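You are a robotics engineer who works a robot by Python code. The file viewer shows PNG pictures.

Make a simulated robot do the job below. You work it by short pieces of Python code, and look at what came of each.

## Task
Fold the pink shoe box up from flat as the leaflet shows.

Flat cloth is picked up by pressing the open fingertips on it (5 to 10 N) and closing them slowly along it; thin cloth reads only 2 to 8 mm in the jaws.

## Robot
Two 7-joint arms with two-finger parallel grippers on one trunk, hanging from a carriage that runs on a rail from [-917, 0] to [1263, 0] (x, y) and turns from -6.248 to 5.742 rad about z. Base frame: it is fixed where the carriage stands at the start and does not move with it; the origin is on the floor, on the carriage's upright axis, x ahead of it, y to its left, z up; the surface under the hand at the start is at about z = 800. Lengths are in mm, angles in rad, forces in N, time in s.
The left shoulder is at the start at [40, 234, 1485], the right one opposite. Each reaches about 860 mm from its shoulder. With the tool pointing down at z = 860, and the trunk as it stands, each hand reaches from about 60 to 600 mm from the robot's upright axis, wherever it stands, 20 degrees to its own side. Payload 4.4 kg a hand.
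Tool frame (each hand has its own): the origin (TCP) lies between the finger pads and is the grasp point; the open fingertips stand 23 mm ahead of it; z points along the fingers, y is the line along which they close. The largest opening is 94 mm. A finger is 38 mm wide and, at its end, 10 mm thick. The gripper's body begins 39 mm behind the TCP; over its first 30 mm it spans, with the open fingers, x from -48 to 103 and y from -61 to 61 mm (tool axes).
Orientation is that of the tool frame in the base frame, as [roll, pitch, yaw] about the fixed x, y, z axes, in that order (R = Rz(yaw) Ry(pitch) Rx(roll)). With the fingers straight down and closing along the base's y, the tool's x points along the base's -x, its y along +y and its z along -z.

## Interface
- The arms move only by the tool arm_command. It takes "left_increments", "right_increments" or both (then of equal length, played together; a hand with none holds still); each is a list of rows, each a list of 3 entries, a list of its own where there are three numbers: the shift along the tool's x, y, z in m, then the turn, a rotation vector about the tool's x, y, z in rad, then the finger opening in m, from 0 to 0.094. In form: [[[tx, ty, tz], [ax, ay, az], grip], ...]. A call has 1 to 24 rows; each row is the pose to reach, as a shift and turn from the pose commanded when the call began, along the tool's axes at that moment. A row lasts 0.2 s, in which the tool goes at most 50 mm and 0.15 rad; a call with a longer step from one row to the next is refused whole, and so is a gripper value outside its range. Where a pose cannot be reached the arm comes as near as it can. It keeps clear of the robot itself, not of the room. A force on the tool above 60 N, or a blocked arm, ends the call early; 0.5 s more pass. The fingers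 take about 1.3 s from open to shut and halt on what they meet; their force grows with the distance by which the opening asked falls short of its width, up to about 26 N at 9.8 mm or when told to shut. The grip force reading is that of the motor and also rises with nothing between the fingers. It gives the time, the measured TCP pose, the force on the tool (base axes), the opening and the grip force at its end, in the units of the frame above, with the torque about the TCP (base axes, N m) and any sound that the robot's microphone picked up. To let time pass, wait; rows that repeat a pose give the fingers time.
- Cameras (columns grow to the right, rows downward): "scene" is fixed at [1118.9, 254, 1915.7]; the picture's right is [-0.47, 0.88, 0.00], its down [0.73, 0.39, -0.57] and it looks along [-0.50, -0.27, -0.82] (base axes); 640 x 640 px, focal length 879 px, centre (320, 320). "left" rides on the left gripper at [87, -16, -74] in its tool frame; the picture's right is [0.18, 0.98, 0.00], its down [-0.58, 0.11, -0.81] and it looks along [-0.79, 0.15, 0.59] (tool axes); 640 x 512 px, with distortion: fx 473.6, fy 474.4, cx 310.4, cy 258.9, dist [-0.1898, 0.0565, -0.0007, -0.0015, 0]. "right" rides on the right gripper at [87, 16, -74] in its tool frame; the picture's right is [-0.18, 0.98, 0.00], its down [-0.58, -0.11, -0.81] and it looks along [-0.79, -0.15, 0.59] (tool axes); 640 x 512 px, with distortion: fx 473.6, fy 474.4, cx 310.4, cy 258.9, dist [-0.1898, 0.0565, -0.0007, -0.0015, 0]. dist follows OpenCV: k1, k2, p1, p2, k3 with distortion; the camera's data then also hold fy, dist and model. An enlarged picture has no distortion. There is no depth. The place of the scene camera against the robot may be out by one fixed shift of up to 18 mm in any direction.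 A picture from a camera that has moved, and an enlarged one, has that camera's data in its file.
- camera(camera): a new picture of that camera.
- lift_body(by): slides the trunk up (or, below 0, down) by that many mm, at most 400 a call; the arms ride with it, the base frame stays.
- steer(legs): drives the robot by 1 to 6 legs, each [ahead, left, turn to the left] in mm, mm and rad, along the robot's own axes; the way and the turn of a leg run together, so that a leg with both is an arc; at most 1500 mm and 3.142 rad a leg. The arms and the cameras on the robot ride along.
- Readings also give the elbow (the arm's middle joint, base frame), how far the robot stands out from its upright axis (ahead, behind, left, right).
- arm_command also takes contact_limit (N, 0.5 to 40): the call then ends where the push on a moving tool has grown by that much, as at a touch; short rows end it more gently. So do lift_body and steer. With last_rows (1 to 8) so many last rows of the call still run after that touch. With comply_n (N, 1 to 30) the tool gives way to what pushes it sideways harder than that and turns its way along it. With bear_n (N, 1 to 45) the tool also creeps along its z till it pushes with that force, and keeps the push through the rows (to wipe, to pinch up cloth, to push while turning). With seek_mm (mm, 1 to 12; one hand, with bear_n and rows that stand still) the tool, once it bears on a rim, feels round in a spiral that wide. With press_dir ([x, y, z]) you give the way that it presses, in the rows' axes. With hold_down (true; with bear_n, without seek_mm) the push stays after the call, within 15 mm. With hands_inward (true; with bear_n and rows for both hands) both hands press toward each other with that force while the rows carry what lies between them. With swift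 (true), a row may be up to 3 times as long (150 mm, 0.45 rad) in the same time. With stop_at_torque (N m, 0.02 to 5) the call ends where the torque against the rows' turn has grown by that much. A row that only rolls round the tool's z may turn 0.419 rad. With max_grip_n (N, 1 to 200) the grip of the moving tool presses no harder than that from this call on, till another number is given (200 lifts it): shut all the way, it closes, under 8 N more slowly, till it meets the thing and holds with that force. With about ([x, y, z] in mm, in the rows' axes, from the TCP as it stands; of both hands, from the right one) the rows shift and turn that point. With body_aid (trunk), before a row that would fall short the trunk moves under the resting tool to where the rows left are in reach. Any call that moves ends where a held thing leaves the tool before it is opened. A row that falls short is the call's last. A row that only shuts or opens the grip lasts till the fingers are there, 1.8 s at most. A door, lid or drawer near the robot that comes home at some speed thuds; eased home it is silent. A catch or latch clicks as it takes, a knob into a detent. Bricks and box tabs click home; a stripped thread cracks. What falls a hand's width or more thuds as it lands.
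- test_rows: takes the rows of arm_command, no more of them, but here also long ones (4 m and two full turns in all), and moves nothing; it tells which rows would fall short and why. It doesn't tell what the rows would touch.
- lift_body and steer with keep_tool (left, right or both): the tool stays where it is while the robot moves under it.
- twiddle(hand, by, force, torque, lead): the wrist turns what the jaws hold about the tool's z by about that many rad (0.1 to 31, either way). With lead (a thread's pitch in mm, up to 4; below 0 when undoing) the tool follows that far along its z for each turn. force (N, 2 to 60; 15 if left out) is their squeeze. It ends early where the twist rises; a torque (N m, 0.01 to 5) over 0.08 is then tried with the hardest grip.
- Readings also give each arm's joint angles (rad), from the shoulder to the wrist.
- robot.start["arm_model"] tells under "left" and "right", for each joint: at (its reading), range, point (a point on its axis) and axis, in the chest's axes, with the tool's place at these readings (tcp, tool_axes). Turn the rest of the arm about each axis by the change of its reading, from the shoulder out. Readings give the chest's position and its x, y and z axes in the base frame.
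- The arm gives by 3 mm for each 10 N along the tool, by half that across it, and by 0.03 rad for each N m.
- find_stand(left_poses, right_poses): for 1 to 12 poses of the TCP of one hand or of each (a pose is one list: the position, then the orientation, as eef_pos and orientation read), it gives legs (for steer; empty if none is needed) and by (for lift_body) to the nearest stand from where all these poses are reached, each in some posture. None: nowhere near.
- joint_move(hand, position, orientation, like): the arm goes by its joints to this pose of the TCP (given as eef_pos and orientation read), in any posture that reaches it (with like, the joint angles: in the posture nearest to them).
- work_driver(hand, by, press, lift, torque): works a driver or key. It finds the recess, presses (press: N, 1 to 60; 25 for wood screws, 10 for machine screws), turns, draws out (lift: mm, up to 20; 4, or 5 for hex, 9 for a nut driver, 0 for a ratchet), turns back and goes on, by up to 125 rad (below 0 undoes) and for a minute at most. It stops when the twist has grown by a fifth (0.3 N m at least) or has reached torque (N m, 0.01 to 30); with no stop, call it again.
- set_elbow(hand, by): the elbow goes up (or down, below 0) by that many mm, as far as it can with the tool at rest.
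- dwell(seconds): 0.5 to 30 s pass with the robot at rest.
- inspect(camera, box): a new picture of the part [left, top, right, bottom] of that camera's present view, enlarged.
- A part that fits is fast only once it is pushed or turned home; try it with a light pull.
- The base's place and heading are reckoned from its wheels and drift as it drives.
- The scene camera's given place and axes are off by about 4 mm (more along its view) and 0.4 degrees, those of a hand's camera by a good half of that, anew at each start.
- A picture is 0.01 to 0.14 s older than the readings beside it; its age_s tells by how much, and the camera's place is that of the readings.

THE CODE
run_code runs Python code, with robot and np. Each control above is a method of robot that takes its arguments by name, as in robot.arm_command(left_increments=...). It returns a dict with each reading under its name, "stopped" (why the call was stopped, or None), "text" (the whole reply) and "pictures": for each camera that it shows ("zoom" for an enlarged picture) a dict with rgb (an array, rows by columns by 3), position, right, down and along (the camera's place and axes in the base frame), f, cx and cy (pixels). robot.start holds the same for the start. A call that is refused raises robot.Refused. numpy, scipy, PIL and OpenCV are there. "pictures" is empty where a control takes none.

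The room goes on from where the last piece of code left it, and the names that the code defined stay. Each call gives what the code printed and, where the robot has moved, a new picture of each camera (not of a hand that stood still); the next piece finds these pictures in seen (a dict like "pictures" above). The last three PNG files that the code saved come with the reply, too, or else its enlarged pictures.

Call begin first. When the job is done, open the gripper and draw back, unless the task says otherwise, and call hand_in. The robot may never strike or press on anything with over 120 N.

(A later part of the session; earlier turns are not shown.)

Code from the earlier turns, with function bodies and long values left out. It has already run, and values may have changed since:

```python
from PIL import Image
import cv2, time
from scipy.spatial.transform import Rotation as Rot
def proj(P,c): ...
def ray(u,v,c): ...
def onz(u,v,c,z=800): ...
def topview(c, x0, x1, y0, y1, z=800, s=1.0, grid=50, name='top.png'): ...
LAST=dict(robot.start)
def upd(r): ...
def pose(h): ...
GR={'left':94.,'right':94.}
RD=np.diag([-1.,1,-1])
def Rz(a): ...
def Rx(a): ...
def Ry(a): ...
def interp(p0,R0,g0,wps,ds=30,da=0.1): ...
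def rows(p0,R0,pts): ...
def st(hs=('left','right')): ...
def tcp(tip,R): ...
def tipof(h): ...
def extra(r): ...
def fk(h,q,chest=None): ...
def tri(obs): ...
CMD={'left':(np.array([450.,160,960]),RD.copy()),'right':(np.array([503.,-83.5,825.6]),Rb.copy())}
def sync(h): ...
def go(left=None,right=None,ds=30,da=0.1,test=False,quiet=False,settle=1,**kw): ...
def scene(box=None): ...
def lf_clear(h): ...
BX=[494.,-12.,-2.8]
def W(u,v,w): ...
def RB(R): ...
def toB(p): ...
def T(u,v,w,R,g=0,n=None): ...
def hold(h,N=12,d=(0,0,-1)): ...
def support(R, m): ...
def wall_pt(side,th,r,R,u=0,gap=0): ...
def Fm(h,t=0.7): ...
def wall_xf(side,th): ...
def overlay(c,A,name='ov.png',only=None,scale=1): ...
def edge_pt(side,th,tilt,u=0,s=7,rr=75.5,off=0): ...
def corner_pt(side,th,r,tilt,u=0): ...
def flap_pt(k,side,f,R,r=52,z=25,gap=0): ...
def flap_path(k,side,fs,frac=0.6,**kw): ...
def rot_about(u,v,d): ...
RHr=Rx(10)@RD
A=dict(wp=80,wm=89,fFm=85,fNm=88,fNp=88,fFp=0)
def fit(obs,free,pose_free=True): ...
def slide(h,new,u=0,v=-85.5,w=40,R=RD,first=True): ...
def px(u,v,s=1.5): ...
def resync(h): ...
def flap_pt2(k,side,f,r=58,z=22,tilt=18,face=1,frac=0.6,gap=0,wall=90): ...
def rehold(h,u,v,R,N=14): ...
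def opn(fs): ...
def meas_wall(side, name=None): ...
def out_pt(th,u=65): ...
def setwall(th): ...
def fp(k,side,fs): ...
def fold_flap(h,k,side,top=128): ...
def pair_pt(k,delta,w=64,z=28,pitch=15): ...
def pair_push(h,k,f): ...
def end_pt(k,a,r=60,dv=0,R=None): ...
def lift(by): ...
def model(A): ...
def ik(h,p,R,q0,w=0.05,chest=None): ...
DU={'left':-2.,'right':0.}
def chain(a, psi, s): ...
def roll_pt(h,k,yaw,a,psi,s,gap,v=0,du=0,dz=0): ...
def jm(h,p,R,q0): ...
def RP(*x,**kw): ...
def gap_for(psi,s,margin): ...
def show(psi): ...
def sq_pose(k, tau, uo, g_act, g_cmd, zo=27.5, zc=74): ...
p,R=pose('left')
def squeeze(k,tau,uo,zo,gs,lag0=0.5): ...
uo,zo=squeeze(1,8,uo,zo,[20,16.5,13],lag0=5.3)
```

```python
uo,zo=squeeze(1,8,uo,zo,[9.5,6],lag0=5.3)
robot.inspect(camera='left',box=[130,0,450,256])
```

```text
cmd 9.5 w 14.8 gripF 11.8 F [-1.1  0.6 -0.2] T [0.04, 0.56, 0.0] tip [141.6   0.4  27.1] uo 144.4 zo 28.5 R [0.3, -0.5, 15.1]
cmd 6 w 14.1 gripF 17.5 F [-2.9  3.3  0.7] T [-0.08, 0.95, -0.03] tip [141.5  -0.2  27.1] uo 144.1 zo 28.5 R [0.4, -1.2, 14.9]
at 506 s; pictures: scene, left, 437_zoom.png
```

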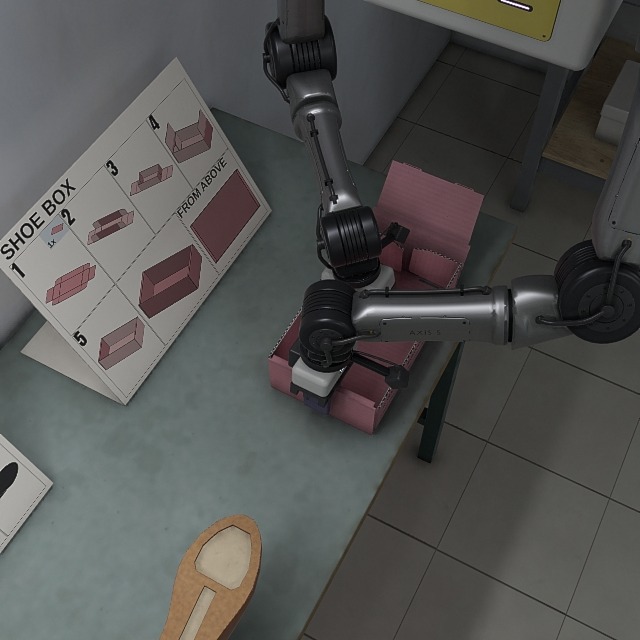

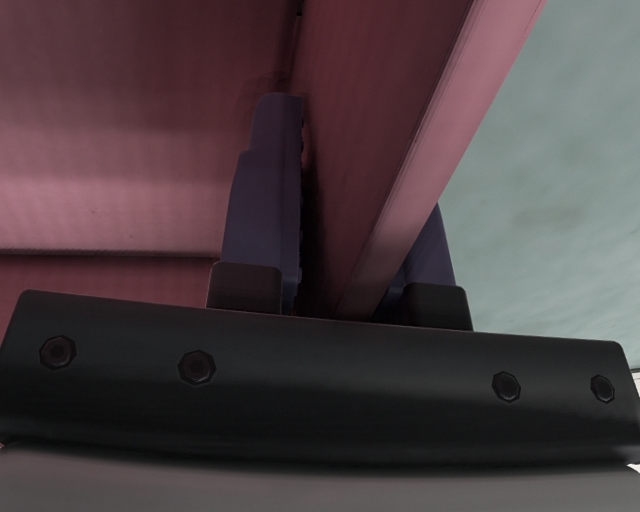

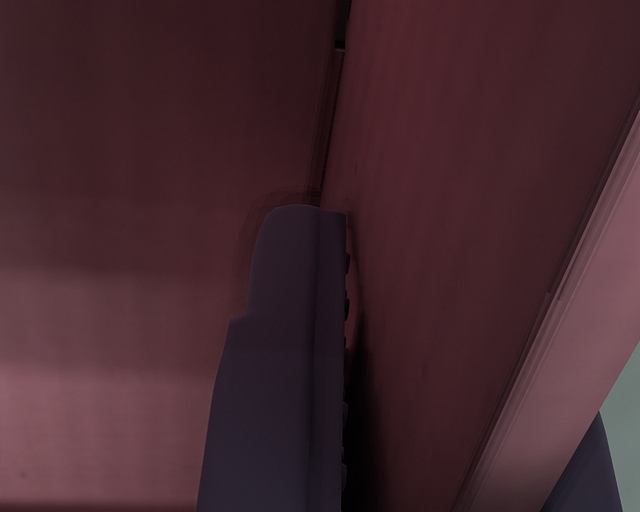

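```python
r=go(left=[sq_pose(1,8,uo,14.5,10,zo=zo)+(3,)],quiet=True,settle=2); print(LAST['left_gripper_width'],LAST['left_gripper_force'],LAST['left_ft_force'])
for dz in (1.5,3,4.5):
    r=go(left=[sq_pose(1,8,uo,14.5,10,zo=zo-dz)+(2,)],quiet=True,settle=2); print(dz,LAST['left_gripper_width'],LAST['left_gripper_force'],LAST['left_ft_force'],toB(tipof('left')))
    if LAST['left_ft_force'][2]>14: break
print(r['text'])
robot.inspect(camera='left',box=[220,0,380,128])
```

```text
14.7 11.7 [2.1, 2.4, 1.8]
1.5 14.7 12.5 [2.2, 1.0, 4.1] [142.9   0.9  26.6]
3 14.7 12.3 [1.0, 3.9, 7.4] [142.9   0.9  26.6]
  >> None ['heard: click, click']
4.5 14.6 11.9 [-3.7, 5.5, 11.8] [142.8   0.4  26. ]
clock: 510.0
left_eef_pos: [581.6, -21.3, 848.8]
left_orientation: [3.019, 0.001, 1.568]
left_ft_force: [-3.7, 5.5, 11.8]
left_mean force: [-3.56, 5.28, 11.79]
left_ft_torque: [0.01, 0.64, -0.08]
left_gripper_width: 14.6
left_gripper_force: 11.9
left_joint angles: [0.485, 0.155, -1.278, 1.403, 0.398, -1.379, -0.4]
left_elbow: [418.8, 263.7, 1082.7]
right_eef_pos: [414.9, -37.3, 824.8]
right_orientation: [2.964, 0.005, 3.138]
right_ft_force: [-0.5, -2.1, 15.7]
right_mean force: [0.29, -2.58, 15.76]
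right_still pressing with: 15
right_ft_torque: [-0.1, 0.05, -0.01]
right_gripper_width: 0.1
right_gripper_force: 21.0
right_joint angles: [-0.243, 0.171, -0.695, 1.784, 0.105, -1.372, 0.7]
right_elbow: [173.0, -275.7, 1041.7]
left joints allow a turn about the tool's z of: [3.316, -2.443]
trunk travel left (down, up): [-547.0, 223.0]
robot x, y, heading: [194.4, 2.5, -0.002]
stands out: [427.0, 98.0, 337.0, 348.0]
chest position: [197.0, 0.8, 1410.6]
chest axes: [[1.0, 0.0025, 0.0003], [-0.0025, 1.0, 0.0004], [-0.0003, -0.0004, 1.0]]
heard: click, click
at 510 s; pictures: scene, 443_zoom.png
```

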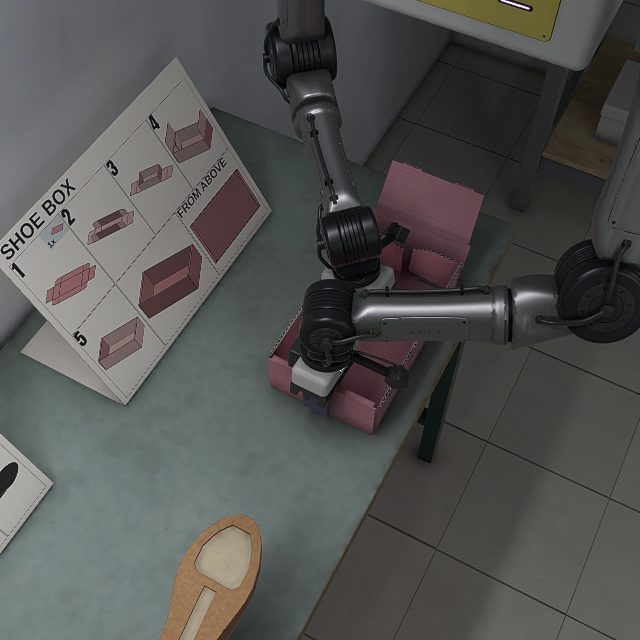

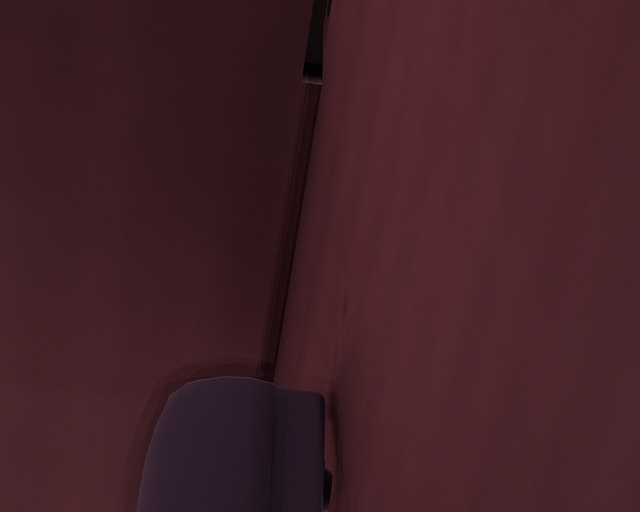

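```python
r=go(left=[sq_pose(1,8,uo,15,14,zo=zo-4.5)+(3,)],quiet=True,settle=2); print(LAST['left_gripper_width'],LAST['left_gripper_force'],LAST['left_ft_force'],toB(tipof('left')))
r=go(left=[sq_pose(1,8,uo+4,23,23,zo=zo-1)+(3,),sq_pose(1,8,uo+10,36,36,zo=zo+2)+(3,)],quiet=True,settle=2); print(LAST['left_gripper_width'],LAST['left_gripper_force'],LAST['left_ft_force'],toB(tipof('left')))
go(left=[T(135,0,100,Rz(-90)@RD,45)],quiet=True,ds=15); resync('left')
go(left=[T(90,30,115,Rz(-90)@RD,70)],quiet=True,ds=15)
r=robot.inspect(camera='left',box=[200,0,520,300])
```

```text
>> None ['heard: click, click']
15.9 4.8 [2.0, 1.2, 0.4] [143.2  -1.4  22.1]
35.9 0.1 [0.4, -0.7, -0.5] [140.8  -0.6  26. ]
resync left [-0.5  1.3 -1.5] [0.004, -0.007, 0.0]
at 517 s; pictures: scene, left, 450_zoom.png
```

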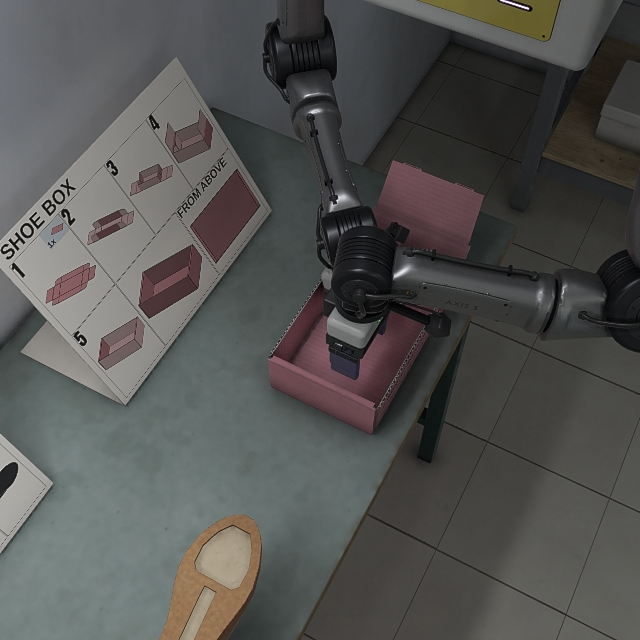

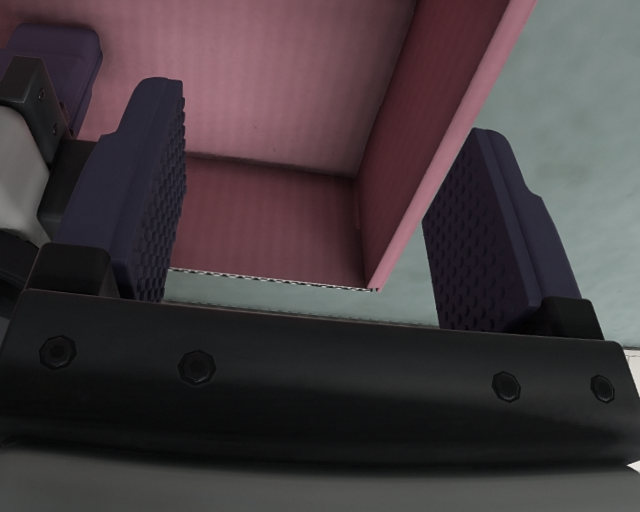

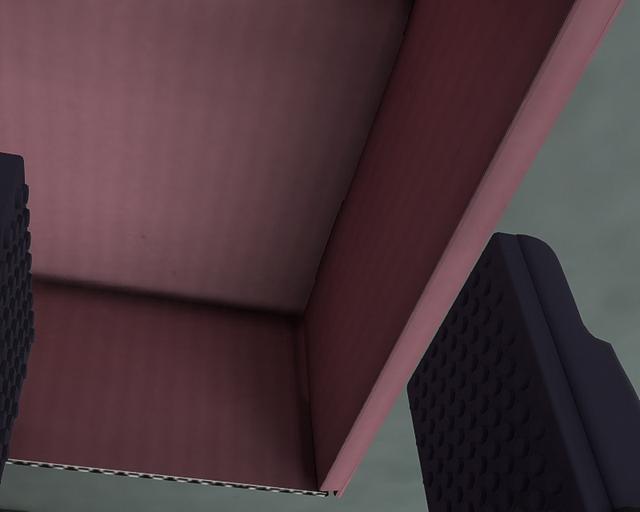

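```python
go(left=[T(100,200,170,Rz(-90)@RD,70)],quiet=True)
BX[0]+=3
rehold('right',70,-10,RHr,15)
S1=scene([230,130,520,450]); Image.fromarray(cv2.resize(S1['rgb'],None,fx=1.5,fy=1.5,interpolation=cv2.INTER_CUBIC)).save('a.png')
A.update(eF=90,sF=90,iF=90); overlay(S1,A,'ov1.png',scale=1.5)
```

```text
resync right [-4.  -2.6 -5.1] [0.001, -0.003, -0.001]
R p [514.2 -37.  825.6] tip [514.3 -33.  803. ] z [0.0, 0.18, -0.98] y [0.0, 0.98, 0.18] F [-4.6, -1.2, 13.3] T [-0.08, 0.09, -0.01] w 0.1 20.7 elb [252.6, -255.5, 1033.3] q [-0.03, 0.1, -0.63, 1.6, 0.21, -1.41, 0.62]
   err [-0.4 -1.3  0. ] [0.002, -0.003, -0.001]
at 523 s; pictures: scene, right, left, a.png, ov1.png
```

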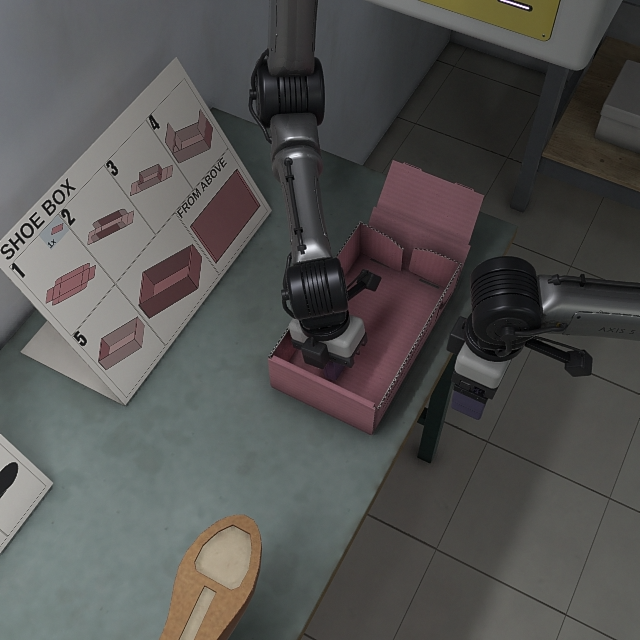

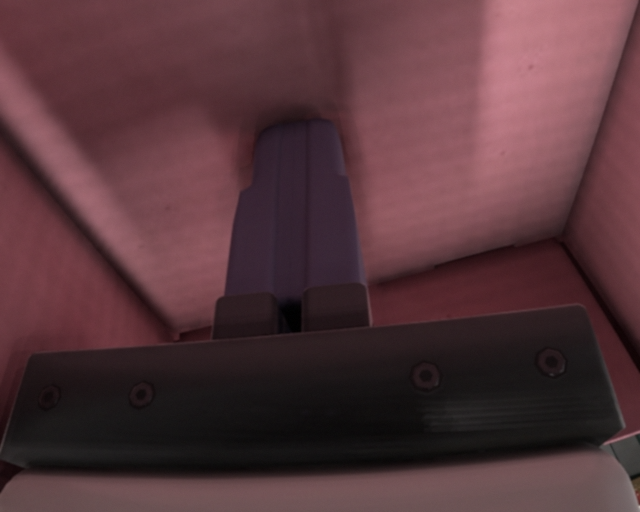

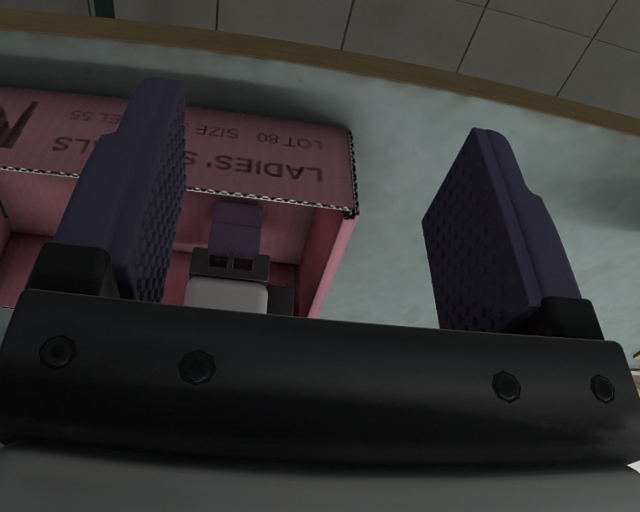

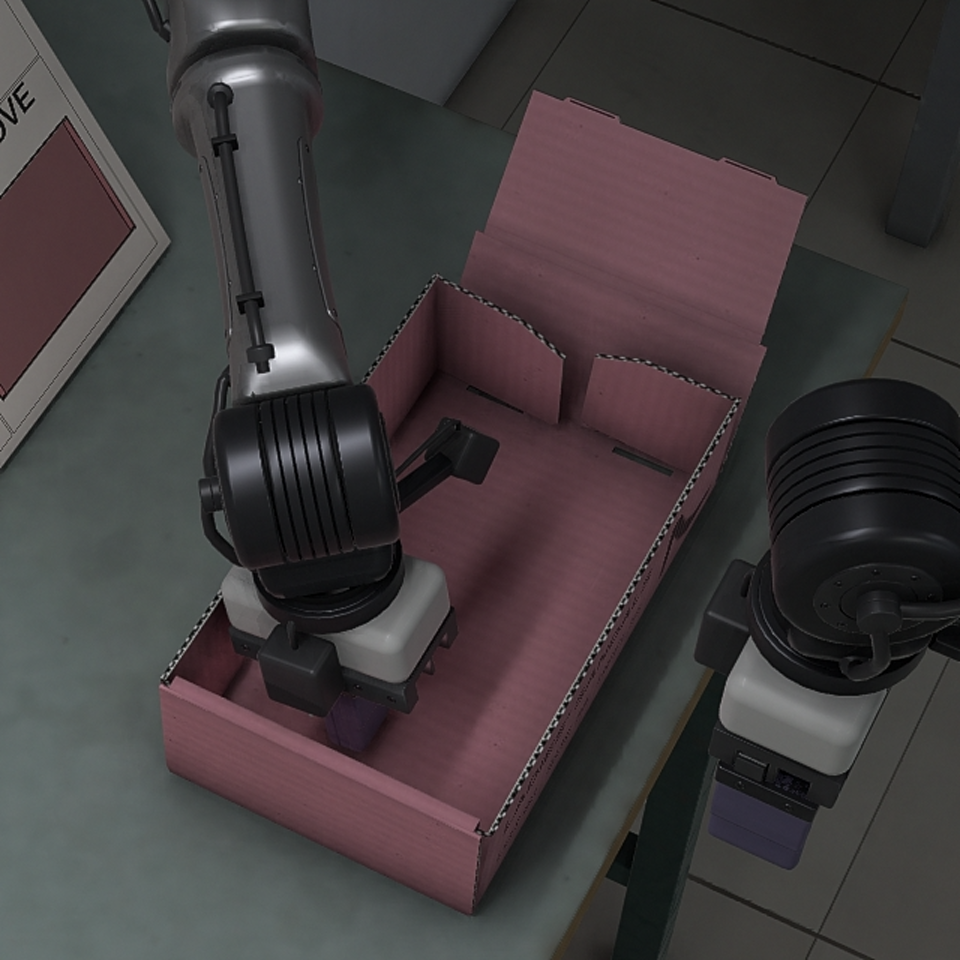

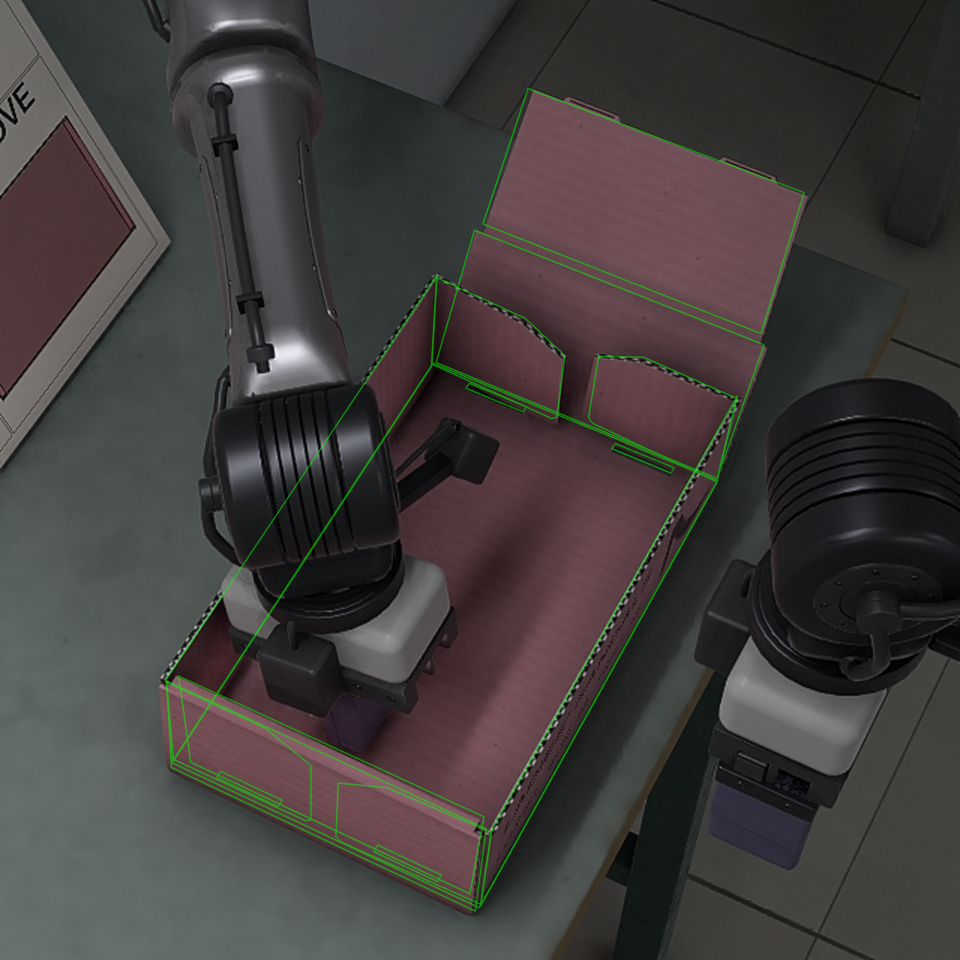

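```python
DU['left']=-3.3; K=-1; KN='N'
a0=RP(46,0,60,70)
pre=[([330,170,1000],a0[1],70),([a0[0][0],130,1000],a0[1],70),([a0[0][0],a0[0][1],1000],a0[1],70),a0]
r=go(left=pre+[RP(*x) for x in ((90,30,58,70),(90,90,55,70),(90,130,55,50),(90,155,54,35))]+[sq_pose(-1,8,148,38,38,zo=28.5),sq_pose(-1,8,148,14,14,zo=24)],test=True)
if r['text'].startswith('every'):
    r=go(left=pre)
    S1=scene([330,90,560,320])
```

```text
left hand would fall short: row 5, 6, 7, 8, 9, 10, 11 (row 5: joint 4 at its end (1 is at the shoulder); short by 17.0 mm and 0.0 rad; another posture of the arm reaches the last pose; with body_aid the robot looks for a place from which the rows are in reach)
at 523 s; pictures: scene
```

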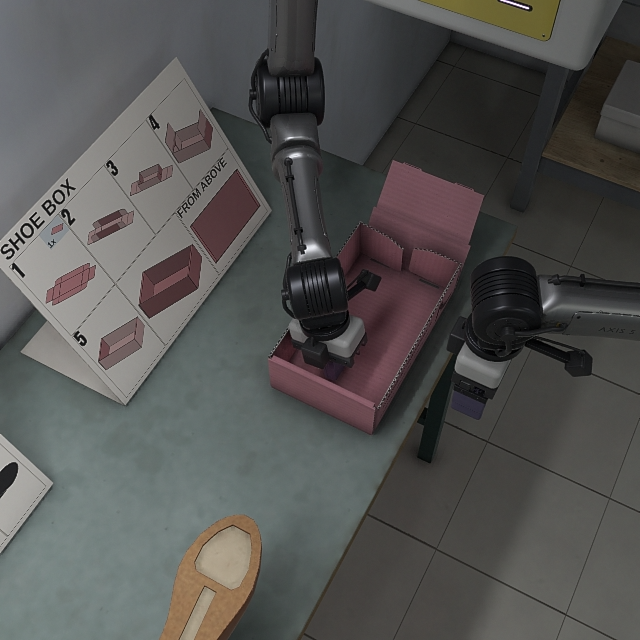

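```python
go(right=[(CMD['right'][0]+[0,0,16],None,None)],quiet=True)
lift(60); resync('right'); resync('left')
go(right=[T(70,-10,30,RHr),T(70,-10,7,RHr)],quiet=True); hold('right',15)
pre=[([400,180,960],a0[1],70),([a0[0][0]-10,160,950],a0[1],70),([a0[0][0]-10,a0[0][1],950],a0[1],70),a0]
r=go(left=pre+[RP(*x) for x in ((90,30,58,70),(90,90,55,70),(90,130,55,50),(90,155,54,35))]+[sq_pose(-1,8,148,38,38,zo=28.5),sq_pose(-1,8,148,14,14,zo=24)],test=True)
if r['text'].startswith('every'):
    r=go(left=pre)
    S1=scene([330,90,560,320])
```

```text
L p [ 540.2  177.8 1052.1] tip [ 540.1  177.8 1029.1] z [-0.0, -0.0, -1.0] y [1.0, -0.0, -0.0] F [-0.4, 0.7, -0.5] T [0.01, -0.02, 0.01] w 69.7 0.1 elb [382.6, 461.0, 1206.6] q [0.45, 0.73, -1.05, 2.11, 0.74, -1.66, -0.45]
R p [516.6 -36.2 898.8] tip [516.7 -32.2 876.2] z [0.0, 0.17, -0.98] y [0.0, 0.98, 0.17] F [-0.5, 0.0, 0.0] T [-0.01, 0.0, 0.02] w 0.1 19.9 elb [250.7, -253.6, 1096.1] q [-0.03, 0.1, -0.63, 1.64, 0.21, -1.45, 0.62]
[197.0, -0.4, 1468.9]
resync right [ 2.  -0.5 -3. ] [0.001, -0.003, -0.001]
resync left [-1.2 -0.3 -0.4] [-0.001, 0.004, 0.0]
R p [515.6 -36.3 827.1] tip [515.6 -32.3 804.5] z [0.0, 0.17, -0.98] y [0.0, 0.98, 0.17] F [-2.4, -1.8, 15.7] T [-0.08, 0.04, -0.01] w 0.1 20.6 elb [262.0, -241.8, 1092.4] q [0.0, 0.07, -0.63, 1.37, 0.21, -1.23, 0.57]
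   err [ 1.  -0.6  0. ] [0.001, -0.001, -0.001]
every row is in reach
L p [151.4 -19.4 925.5] tip [151.3 -19.4 902.5] z [-0.0, -0.0, -1.0] y [1.0, -0.0, -0.0] F [1.0, -0.7, -1.2] T [0.02, -0.01, 0.0] w 69.7 0.0 elb [134.7, 306.7, 1111.6] q [-0.29, 0.27, -1.49, 1.87, -0.26, -1.58, -0.08]
   err [-1.4  1.9  0.6] [-0.001, 0.004, 0.0]
at 533 s; pictures: scene, left, 469_zoom.png
```

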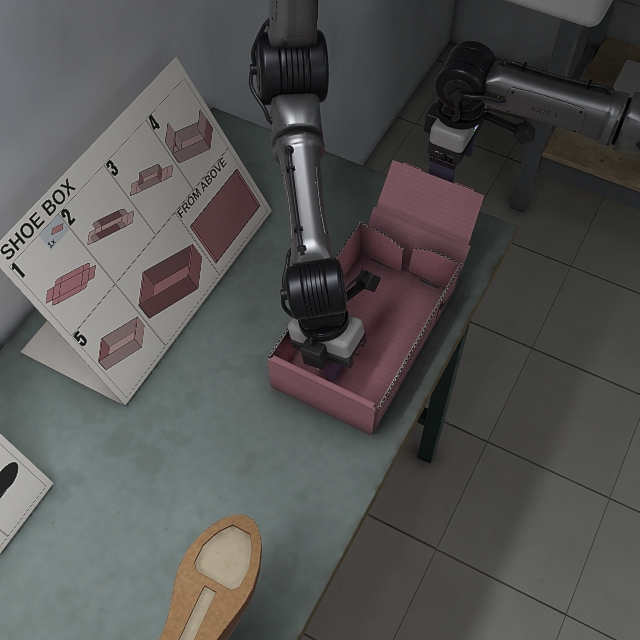

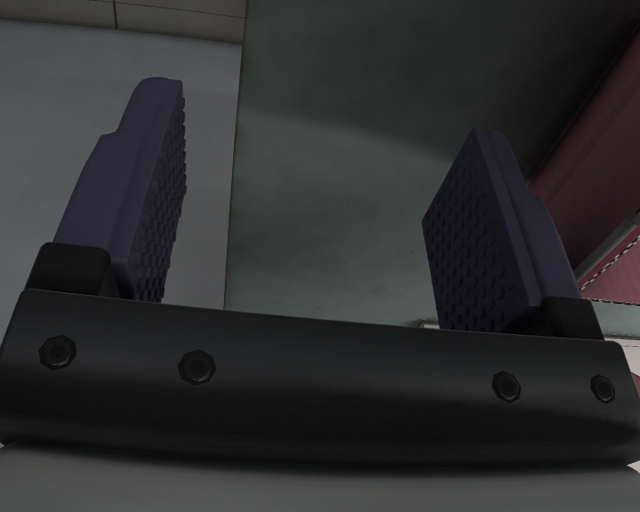

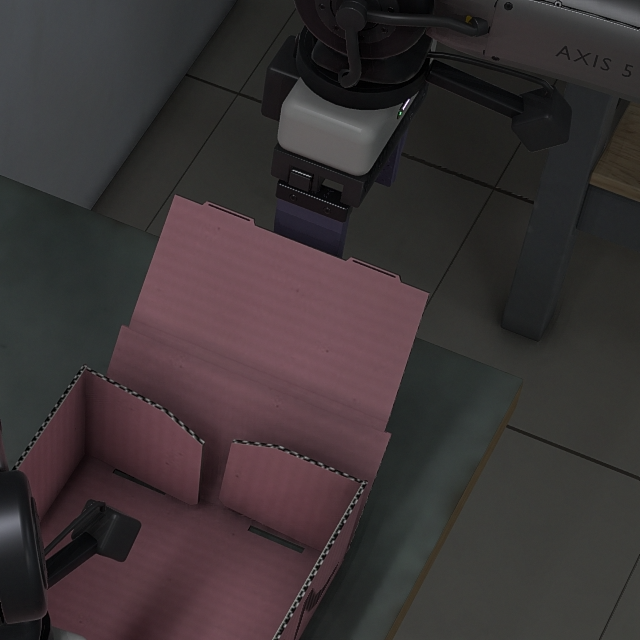

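```python
r=go(left=[RP(a,max(0,(a-60)*0.95),59,70) for a in range(52,91,4)]+[RP(90,30,59,70)],ds=10,contact_limit=8)
if not r['stopped']: r=go(left=[RP(90,p,58,70) for p in (38,46,54,62)],ds=10,contact_limit=6)
S1=scene([310,130,520,340]); Image.fromarray(S1['rgb']).save('a.png')
if not r['stopped']: r=go(left=[RP(90,p,57,70) for p in (70,78,86,94,102,110,116)],ds=10,contact_limit=7)
show(116)
S1=scene([310,130,520,340]); overlay(S1,A,'ov1.png',only=('eN','iN'))
```

```text
L p [282.6 -21.7 957.2] tip [282.5 -21.7 934.2] z [-0.0, 0.0, -1.0] y [1.0, -0.0, -0.0] F [-1.3, 0.6, 0.3] T [0.01, 0.1, 0.0] w 69.5 0.0 elb [202.3, 292.4, 1101.8] q [-0.12, 0.24, -1.31, 1.98, -0.05, -1.73, -0.26]
   err [-1.8 -0.3 -0.7] [0.002, 0.005, 0.0]
L p [307.  -22.3 932.4] tip [306.9 -22.3 909.4] z [-0.0, 0.0, -1.0] y [1.0, -0.0, -0.0] F [-2.7, 0.4, 1.4] T [0.0, 0.0, -0.02] w 69.4 0.0 elb [216.2, 292.3, 1097.6] q [-0.08, 0.23, -1.28, 1.9, -0.01, -1.66, -0.29]
   err [-2.4 -0.8 -1.6] [0.0, 0.004, -0.003]
L p [319.8 -21.9 878.9] tip [319.8 -21.9 855.9] z [-0.0, 0.0, -1.0] y [1.0, -0.0, -0.0] F [-0.3, 1.1, 1.6] T [-0.01, -0.02, 0.01] w 70.2 0.3 elb [224.4, 287.4, 1097.5] q [-0.06, 0.22, -1.26, 1.71, 0.0, -1.49, -0.3]
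   err [-0.2 -0.4 -0.2] [0.002, 0.001, 0.0]
at 544 s; pictures: scene, left, a.png, ov2.png, ov1.png
```

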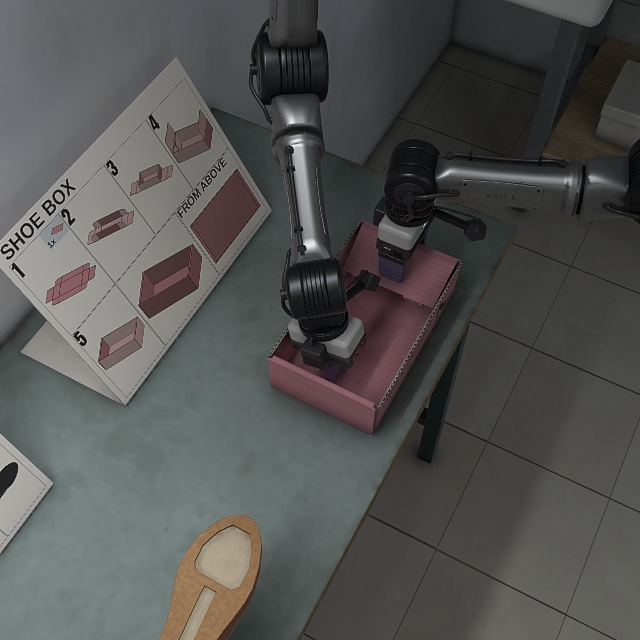

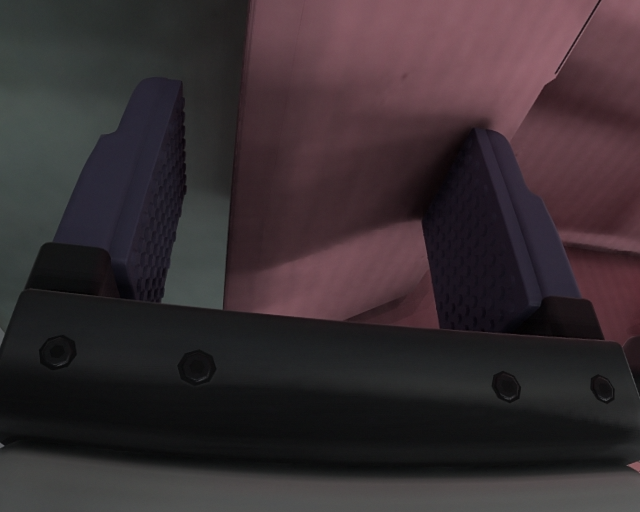

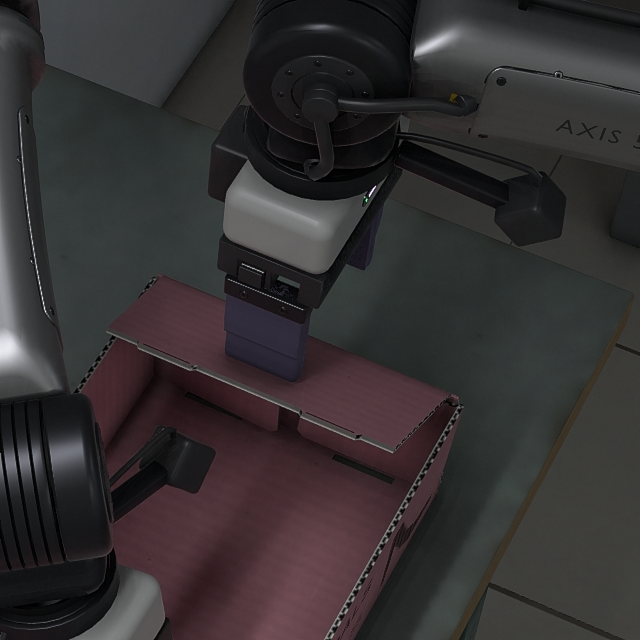

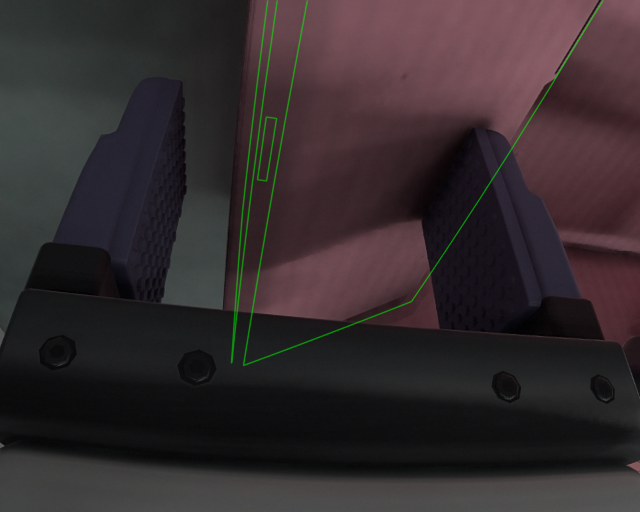

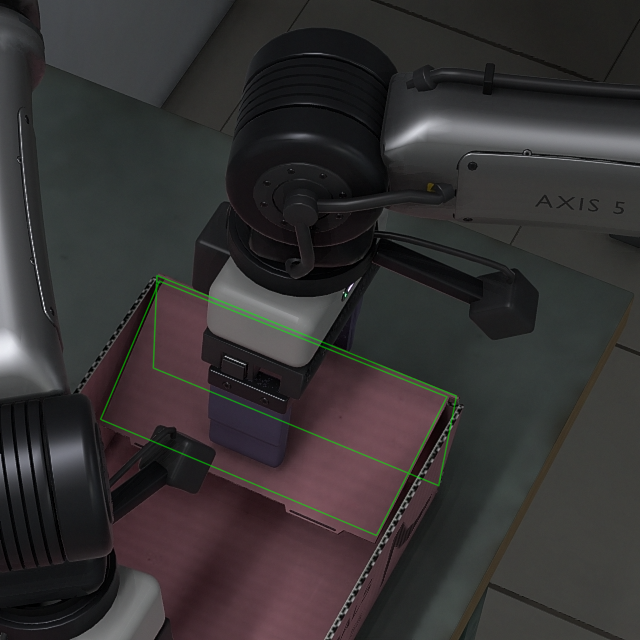

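```python
for p,m in ((122,8),(128,5),(134,3),(140,2.5),(146,2.5)):
    r=go(left=[RP(90,p,56,gap_for(p,56,m))+(3,)],contact_limit=10,quiet=True)
    print(p,round(gap_for(p,56,m),1),LAST['left_gripper_width'],LAST['left_gripper_force'],LAST['left_ft_force'],toB(tipof('left')),LAST['right_ft_force'])
    if r['stopped']: break
if not r['stopped']:
    r=go(left=[sq_pose(-1,8,150.5,43,43,zo=28.5)+(5,)],contact_limit=8)
if not r['stopped']:
    uo,zo=squeeze(-1,8,149.5,28.5,[39,35,31,27,23.5])
S1=scene([310,150,500,340])
```

```text
122 63.5 63.9 0.1 [-0.1, -0.1, 1.9] [-125.6   -0.4   50.5] [-2.4, 0.0, 13.6]
128 57.4 57.1 0.9 [0.8, 0.1, 2.7] [-125.     0.8   46.6] [-2.7, -0.6, 13.7]
134 51.9 52.5 1.1 [2.7, 0.0, 1.4] [-124.9   -0.2   41.3] [-3.1, -0.7, 14.4]
140 47.4 47.6 1.0 [2.3, 0.4, 1.3] [-127.7    0.5   36.3] [-2.4, 0.4, 13.3]
146 42.9 43.1 1.6 [1.9, -0.1, 1.7] [-129.5    1.6   32.9] [-2.6, -1.1, 13.5]
L p [309.9 -21.4 848.7] tip [306.7 -21.3 825.9] z [-0.14, 0.0, -0.99] y [0.99, -0.0, -0.14] F [1.9, -0.4, 1.1] T [0.0, -0.07, -0.05] w 43.0 0.8 elb [228.1, 277.5, 1095.6] q [-0.04, 0.19, -1.24, 1.59, 0.16, -1.44, -0.35]
   err [-2.3  0.1  0.4] [0.002, 0.001, -0.003]
cmd 39 w 38.8 gripF 1.2 F [ 2.7 -1.  -0.1] T [-0.04, -0.06, 0.0] tip [-136.9   -1.7   25. ] uo 149.5 zo 28.5 R [-2.7, -0.6, 14.3]
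cmd 35 w 35.8 gripF 2.1 F [ 5.  -0.3 -0.9] T [-0.02, -0.1, 0.0] tip [-137.3   -1.6   24.7] uo 148.8 zo 28.5 R [-2.6, 0.1, 12.8]
cmd 31 w 33.9 gripF 8.0 F [4.4 1.7 0. ] T [0.03, -0.49, -0.06] tip [-137.5   -0.1   25.2] uo 147.6 zo 28.5 R [-3.3, -0.9, 14.0]
cmd 27 w 30.8 gripF 11.0 F [ 2.6 -0.3  0.6] T [-0.06, -0.58, -0.03] tip [-137.5   -0.2   25.5] uo 146.5 zo 28.5 R [-3.4, 0.1, 14.4]
cmd 23.5 w 28.6 gripF 14.4 F [1.8 0.7 3.6] T [0.04, -0.89, -0.03] tip [-138.8    0.1   26.9] uo 145.8 zo 28.5 R [-3.3, -0.7, 13.7]
at 558 s; pictures: scene, left, 489_zoom.png
```

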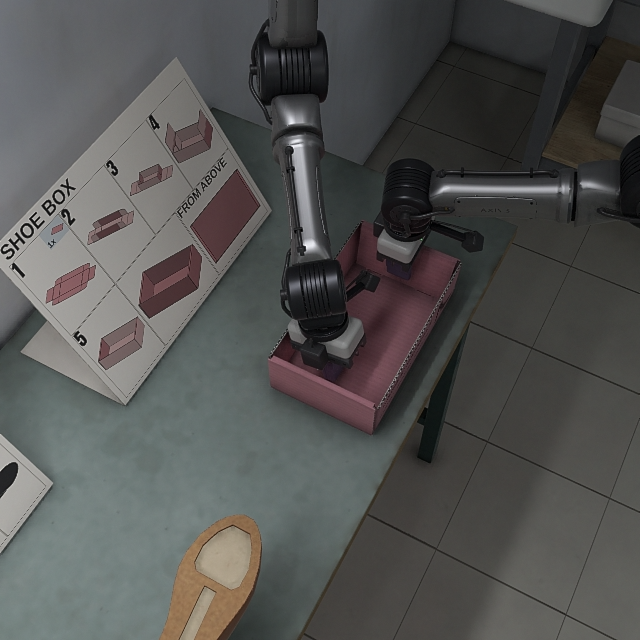

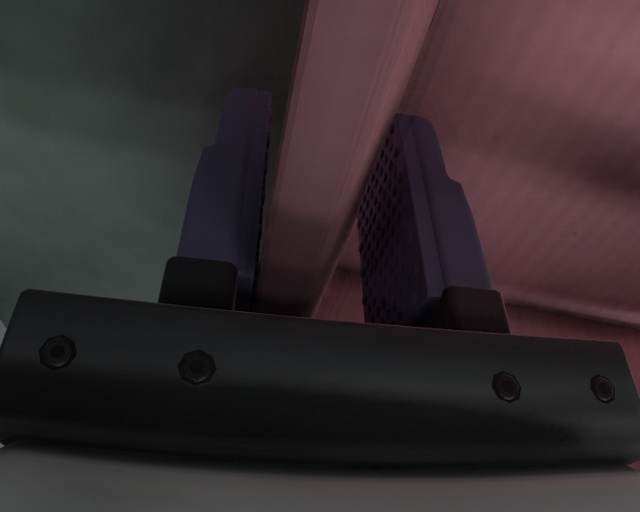

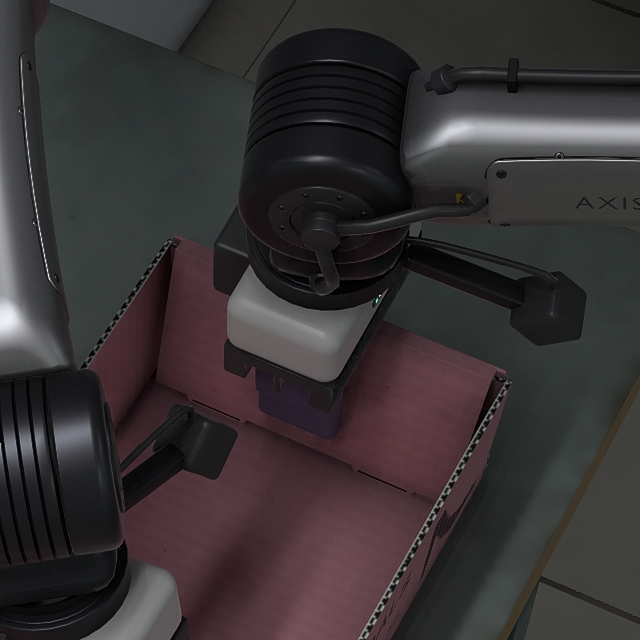

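```python
uo,zo=squeeze(-1,8,uo,zo,[20,16.5,13,9.5],lag0=6.1)
S1=scene([340,200,480,340])
```

```text
cmd 20 w 26.7 gripF 15.9 F [ 1.7  0.5 -0.1] T [-0.05, -0.97, -0.03] tip [-139.2    0.2   27.1] uo 145.4 zo 29.0 R [-2.3, 0.3, 13.9]
cmd 16.5 w 24.1 gripF 16.8 F [-3.5  0.7  3. ] T [0.03, -1.12, -0.02] tip [-140.     0.9   27. ] uo 145.0 zo 29.0 R [-0.4, -0.6, 15.9]
cmd 13 w 21.3 gripF 20.6 F [-2.4  0.1  3.3] T [0.08, -1.25, 0.0] tip [-140.6   -0.3   28. ] uo 145.8 zo 29.4 R [0.2, -1.0, 16.6]
cmd 9.5 w 14.5 gripF 13.1 F [-3.  -1.3  0. ] T [0.1, -0.61, 0.03] tip [-144.2    0.6   28. ] uo 146.4 zo 29.9 R [2.3, -0.3, 14.3]
at 563 s; pictures: scene, left, 495_zoom.png
```

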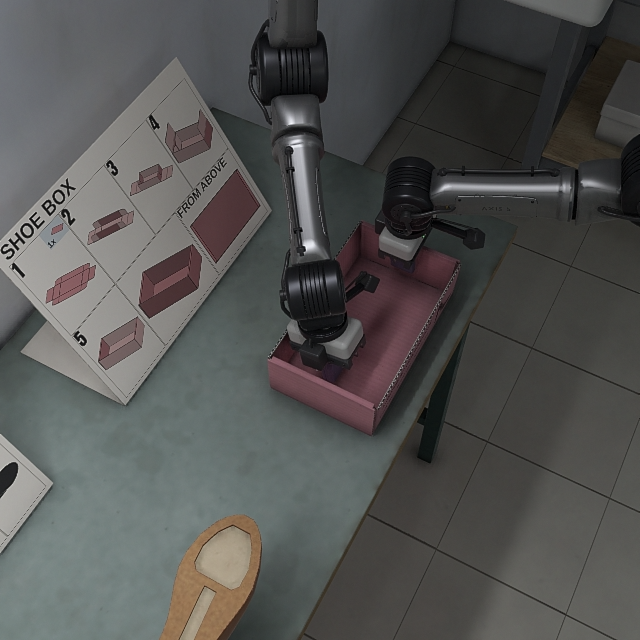

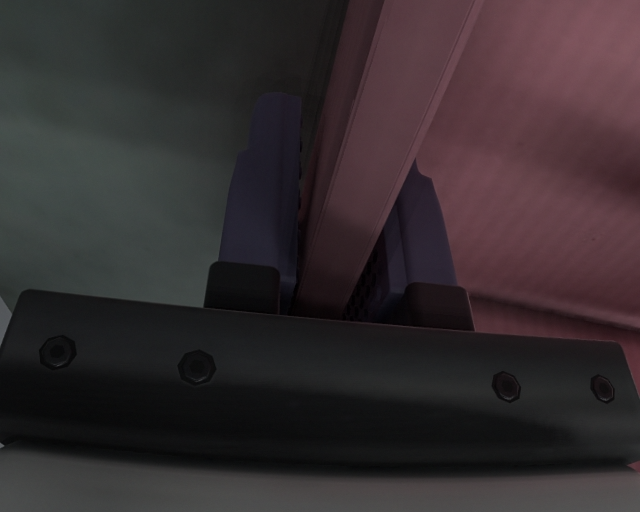

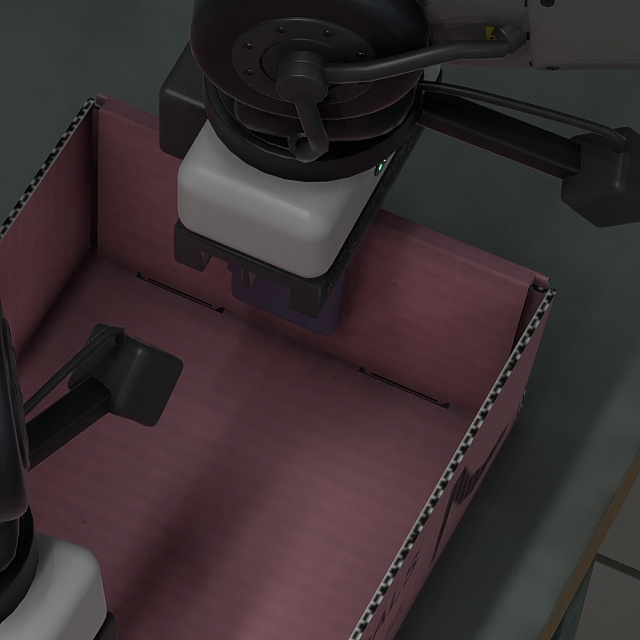

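```python
for dz in (1.5,3,4.5,6):
    r=go(left=[sq_pose(-1,8,uo,14.5,9.5,zo=zo-dz)+(2,)],quiet=True,settle=2); print(dz,LAST['left_gripper_width'],LAST['left_gripper_force'],LAST['left_ft_force'],toB(tipof('left')))
    if LAST['left_ft_force'][2]>14 or 'click' in r['text']: break
S1=scene([340,200,480,340])
```

```text
1.5 14.6 12.6 [2.3, 0.3, 4.8] [-144.1    0.5   28. ]
3 14.6 12.2 [2.3, 1.5, 7.5] [-144.1    0.5   27.8]
  >> None ['heard: click, click']
4.5 14.7 12.4 [1.0, 2.7, 10.9] [-143.5    0.2   27.5]
at 566 s; pictures: scene, 500_zoom.png
```

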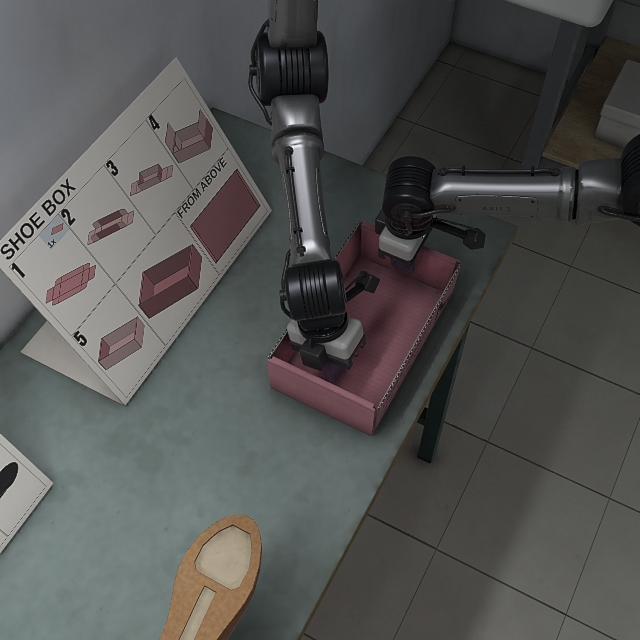

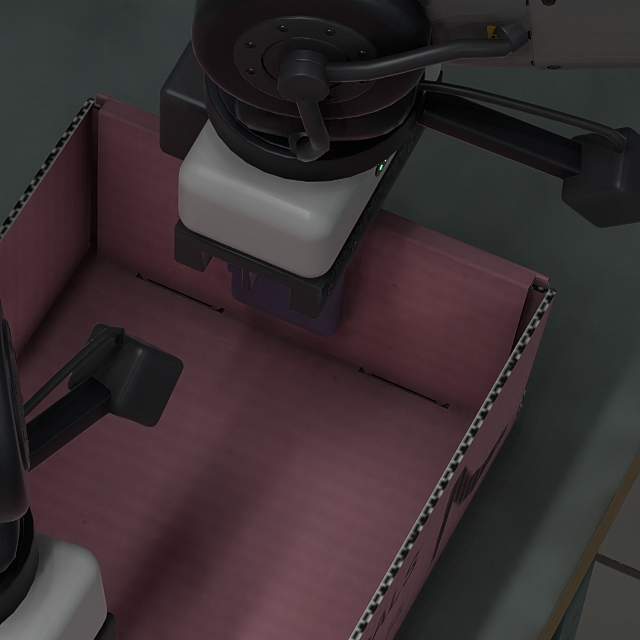

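```python
r=go(left=[sq_pose(-1,8,uo,15,14,zo=zo-4.5)+(3,)],quiet=True,settle=2); print(LAST['left_gripper_width'],LAST['left_gripper_force'],LAST['left_ft_force'],toB(tipof('left')))
r=go(left=[sq_pose(-1,8,uo+4,23,23,zo=zo-1)+(3,),sq_pose(-1,8,uo+10,36,36,zo=zo+2)+(3,)],quiet=True,settle=2); print(LAST['left_gripper_width'],LAST['left_gripper_force'],LAST['left_ft_force'],toB(tipof('left')))
go(left=[T(-142,0,110,Rz(-90)@RD,45)],quiet=True,ds=15); resync('left')
go(left=[T(-100,190,130,Rz(-90)@RD,70)],quiet=True)
go(right=[(CMD['right'][0]+[0,0,18],None,None)],quiet=True); resync('right')
go(right=[T(60,-10,110,RHr),T(-20,-130,150,RD,0)],quiet=True)
S1=scene([250,200,490,450]); Image.fromarray(cv2.resize(S1['rgb'],None,fx=1.5,fy=1.5,interpolation=cv2.INTER_CUBIC)).save('a.png')
A.update(eN=90,sN=90,iN=90); overlay(S1,A,'ov1.png',scale=1.5,only=('w','e','i','base'))
S2=scene([350,215,470,335]); Image.fromarray(np.clip(S2['rgb']*1.7,0,255).astype(np.uint8)).save('b.png')
print(meas_wall(1),meas_wall(-1))
```

```text
>> None ['heard: click, click']
15.7 4.3 [2.3, -0.3, 0.5] [-145.5    1.7   24.7]
35.8 0.0 [0.1, -0.4, 0.8] [-146.6    0.5   28.1]
resync left [-0.3  2.5  0.3] [0.001, 0.003, 0.001]
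resync right [-1.1 -2.7 -7.1] [0.0, -0.002, 0.002]
(87.8, np.float64(72.5)) (88.5, np.float64(91.5))
at 577 s; pictures: scene, right, left, a.png, ov1.png, b.png
```

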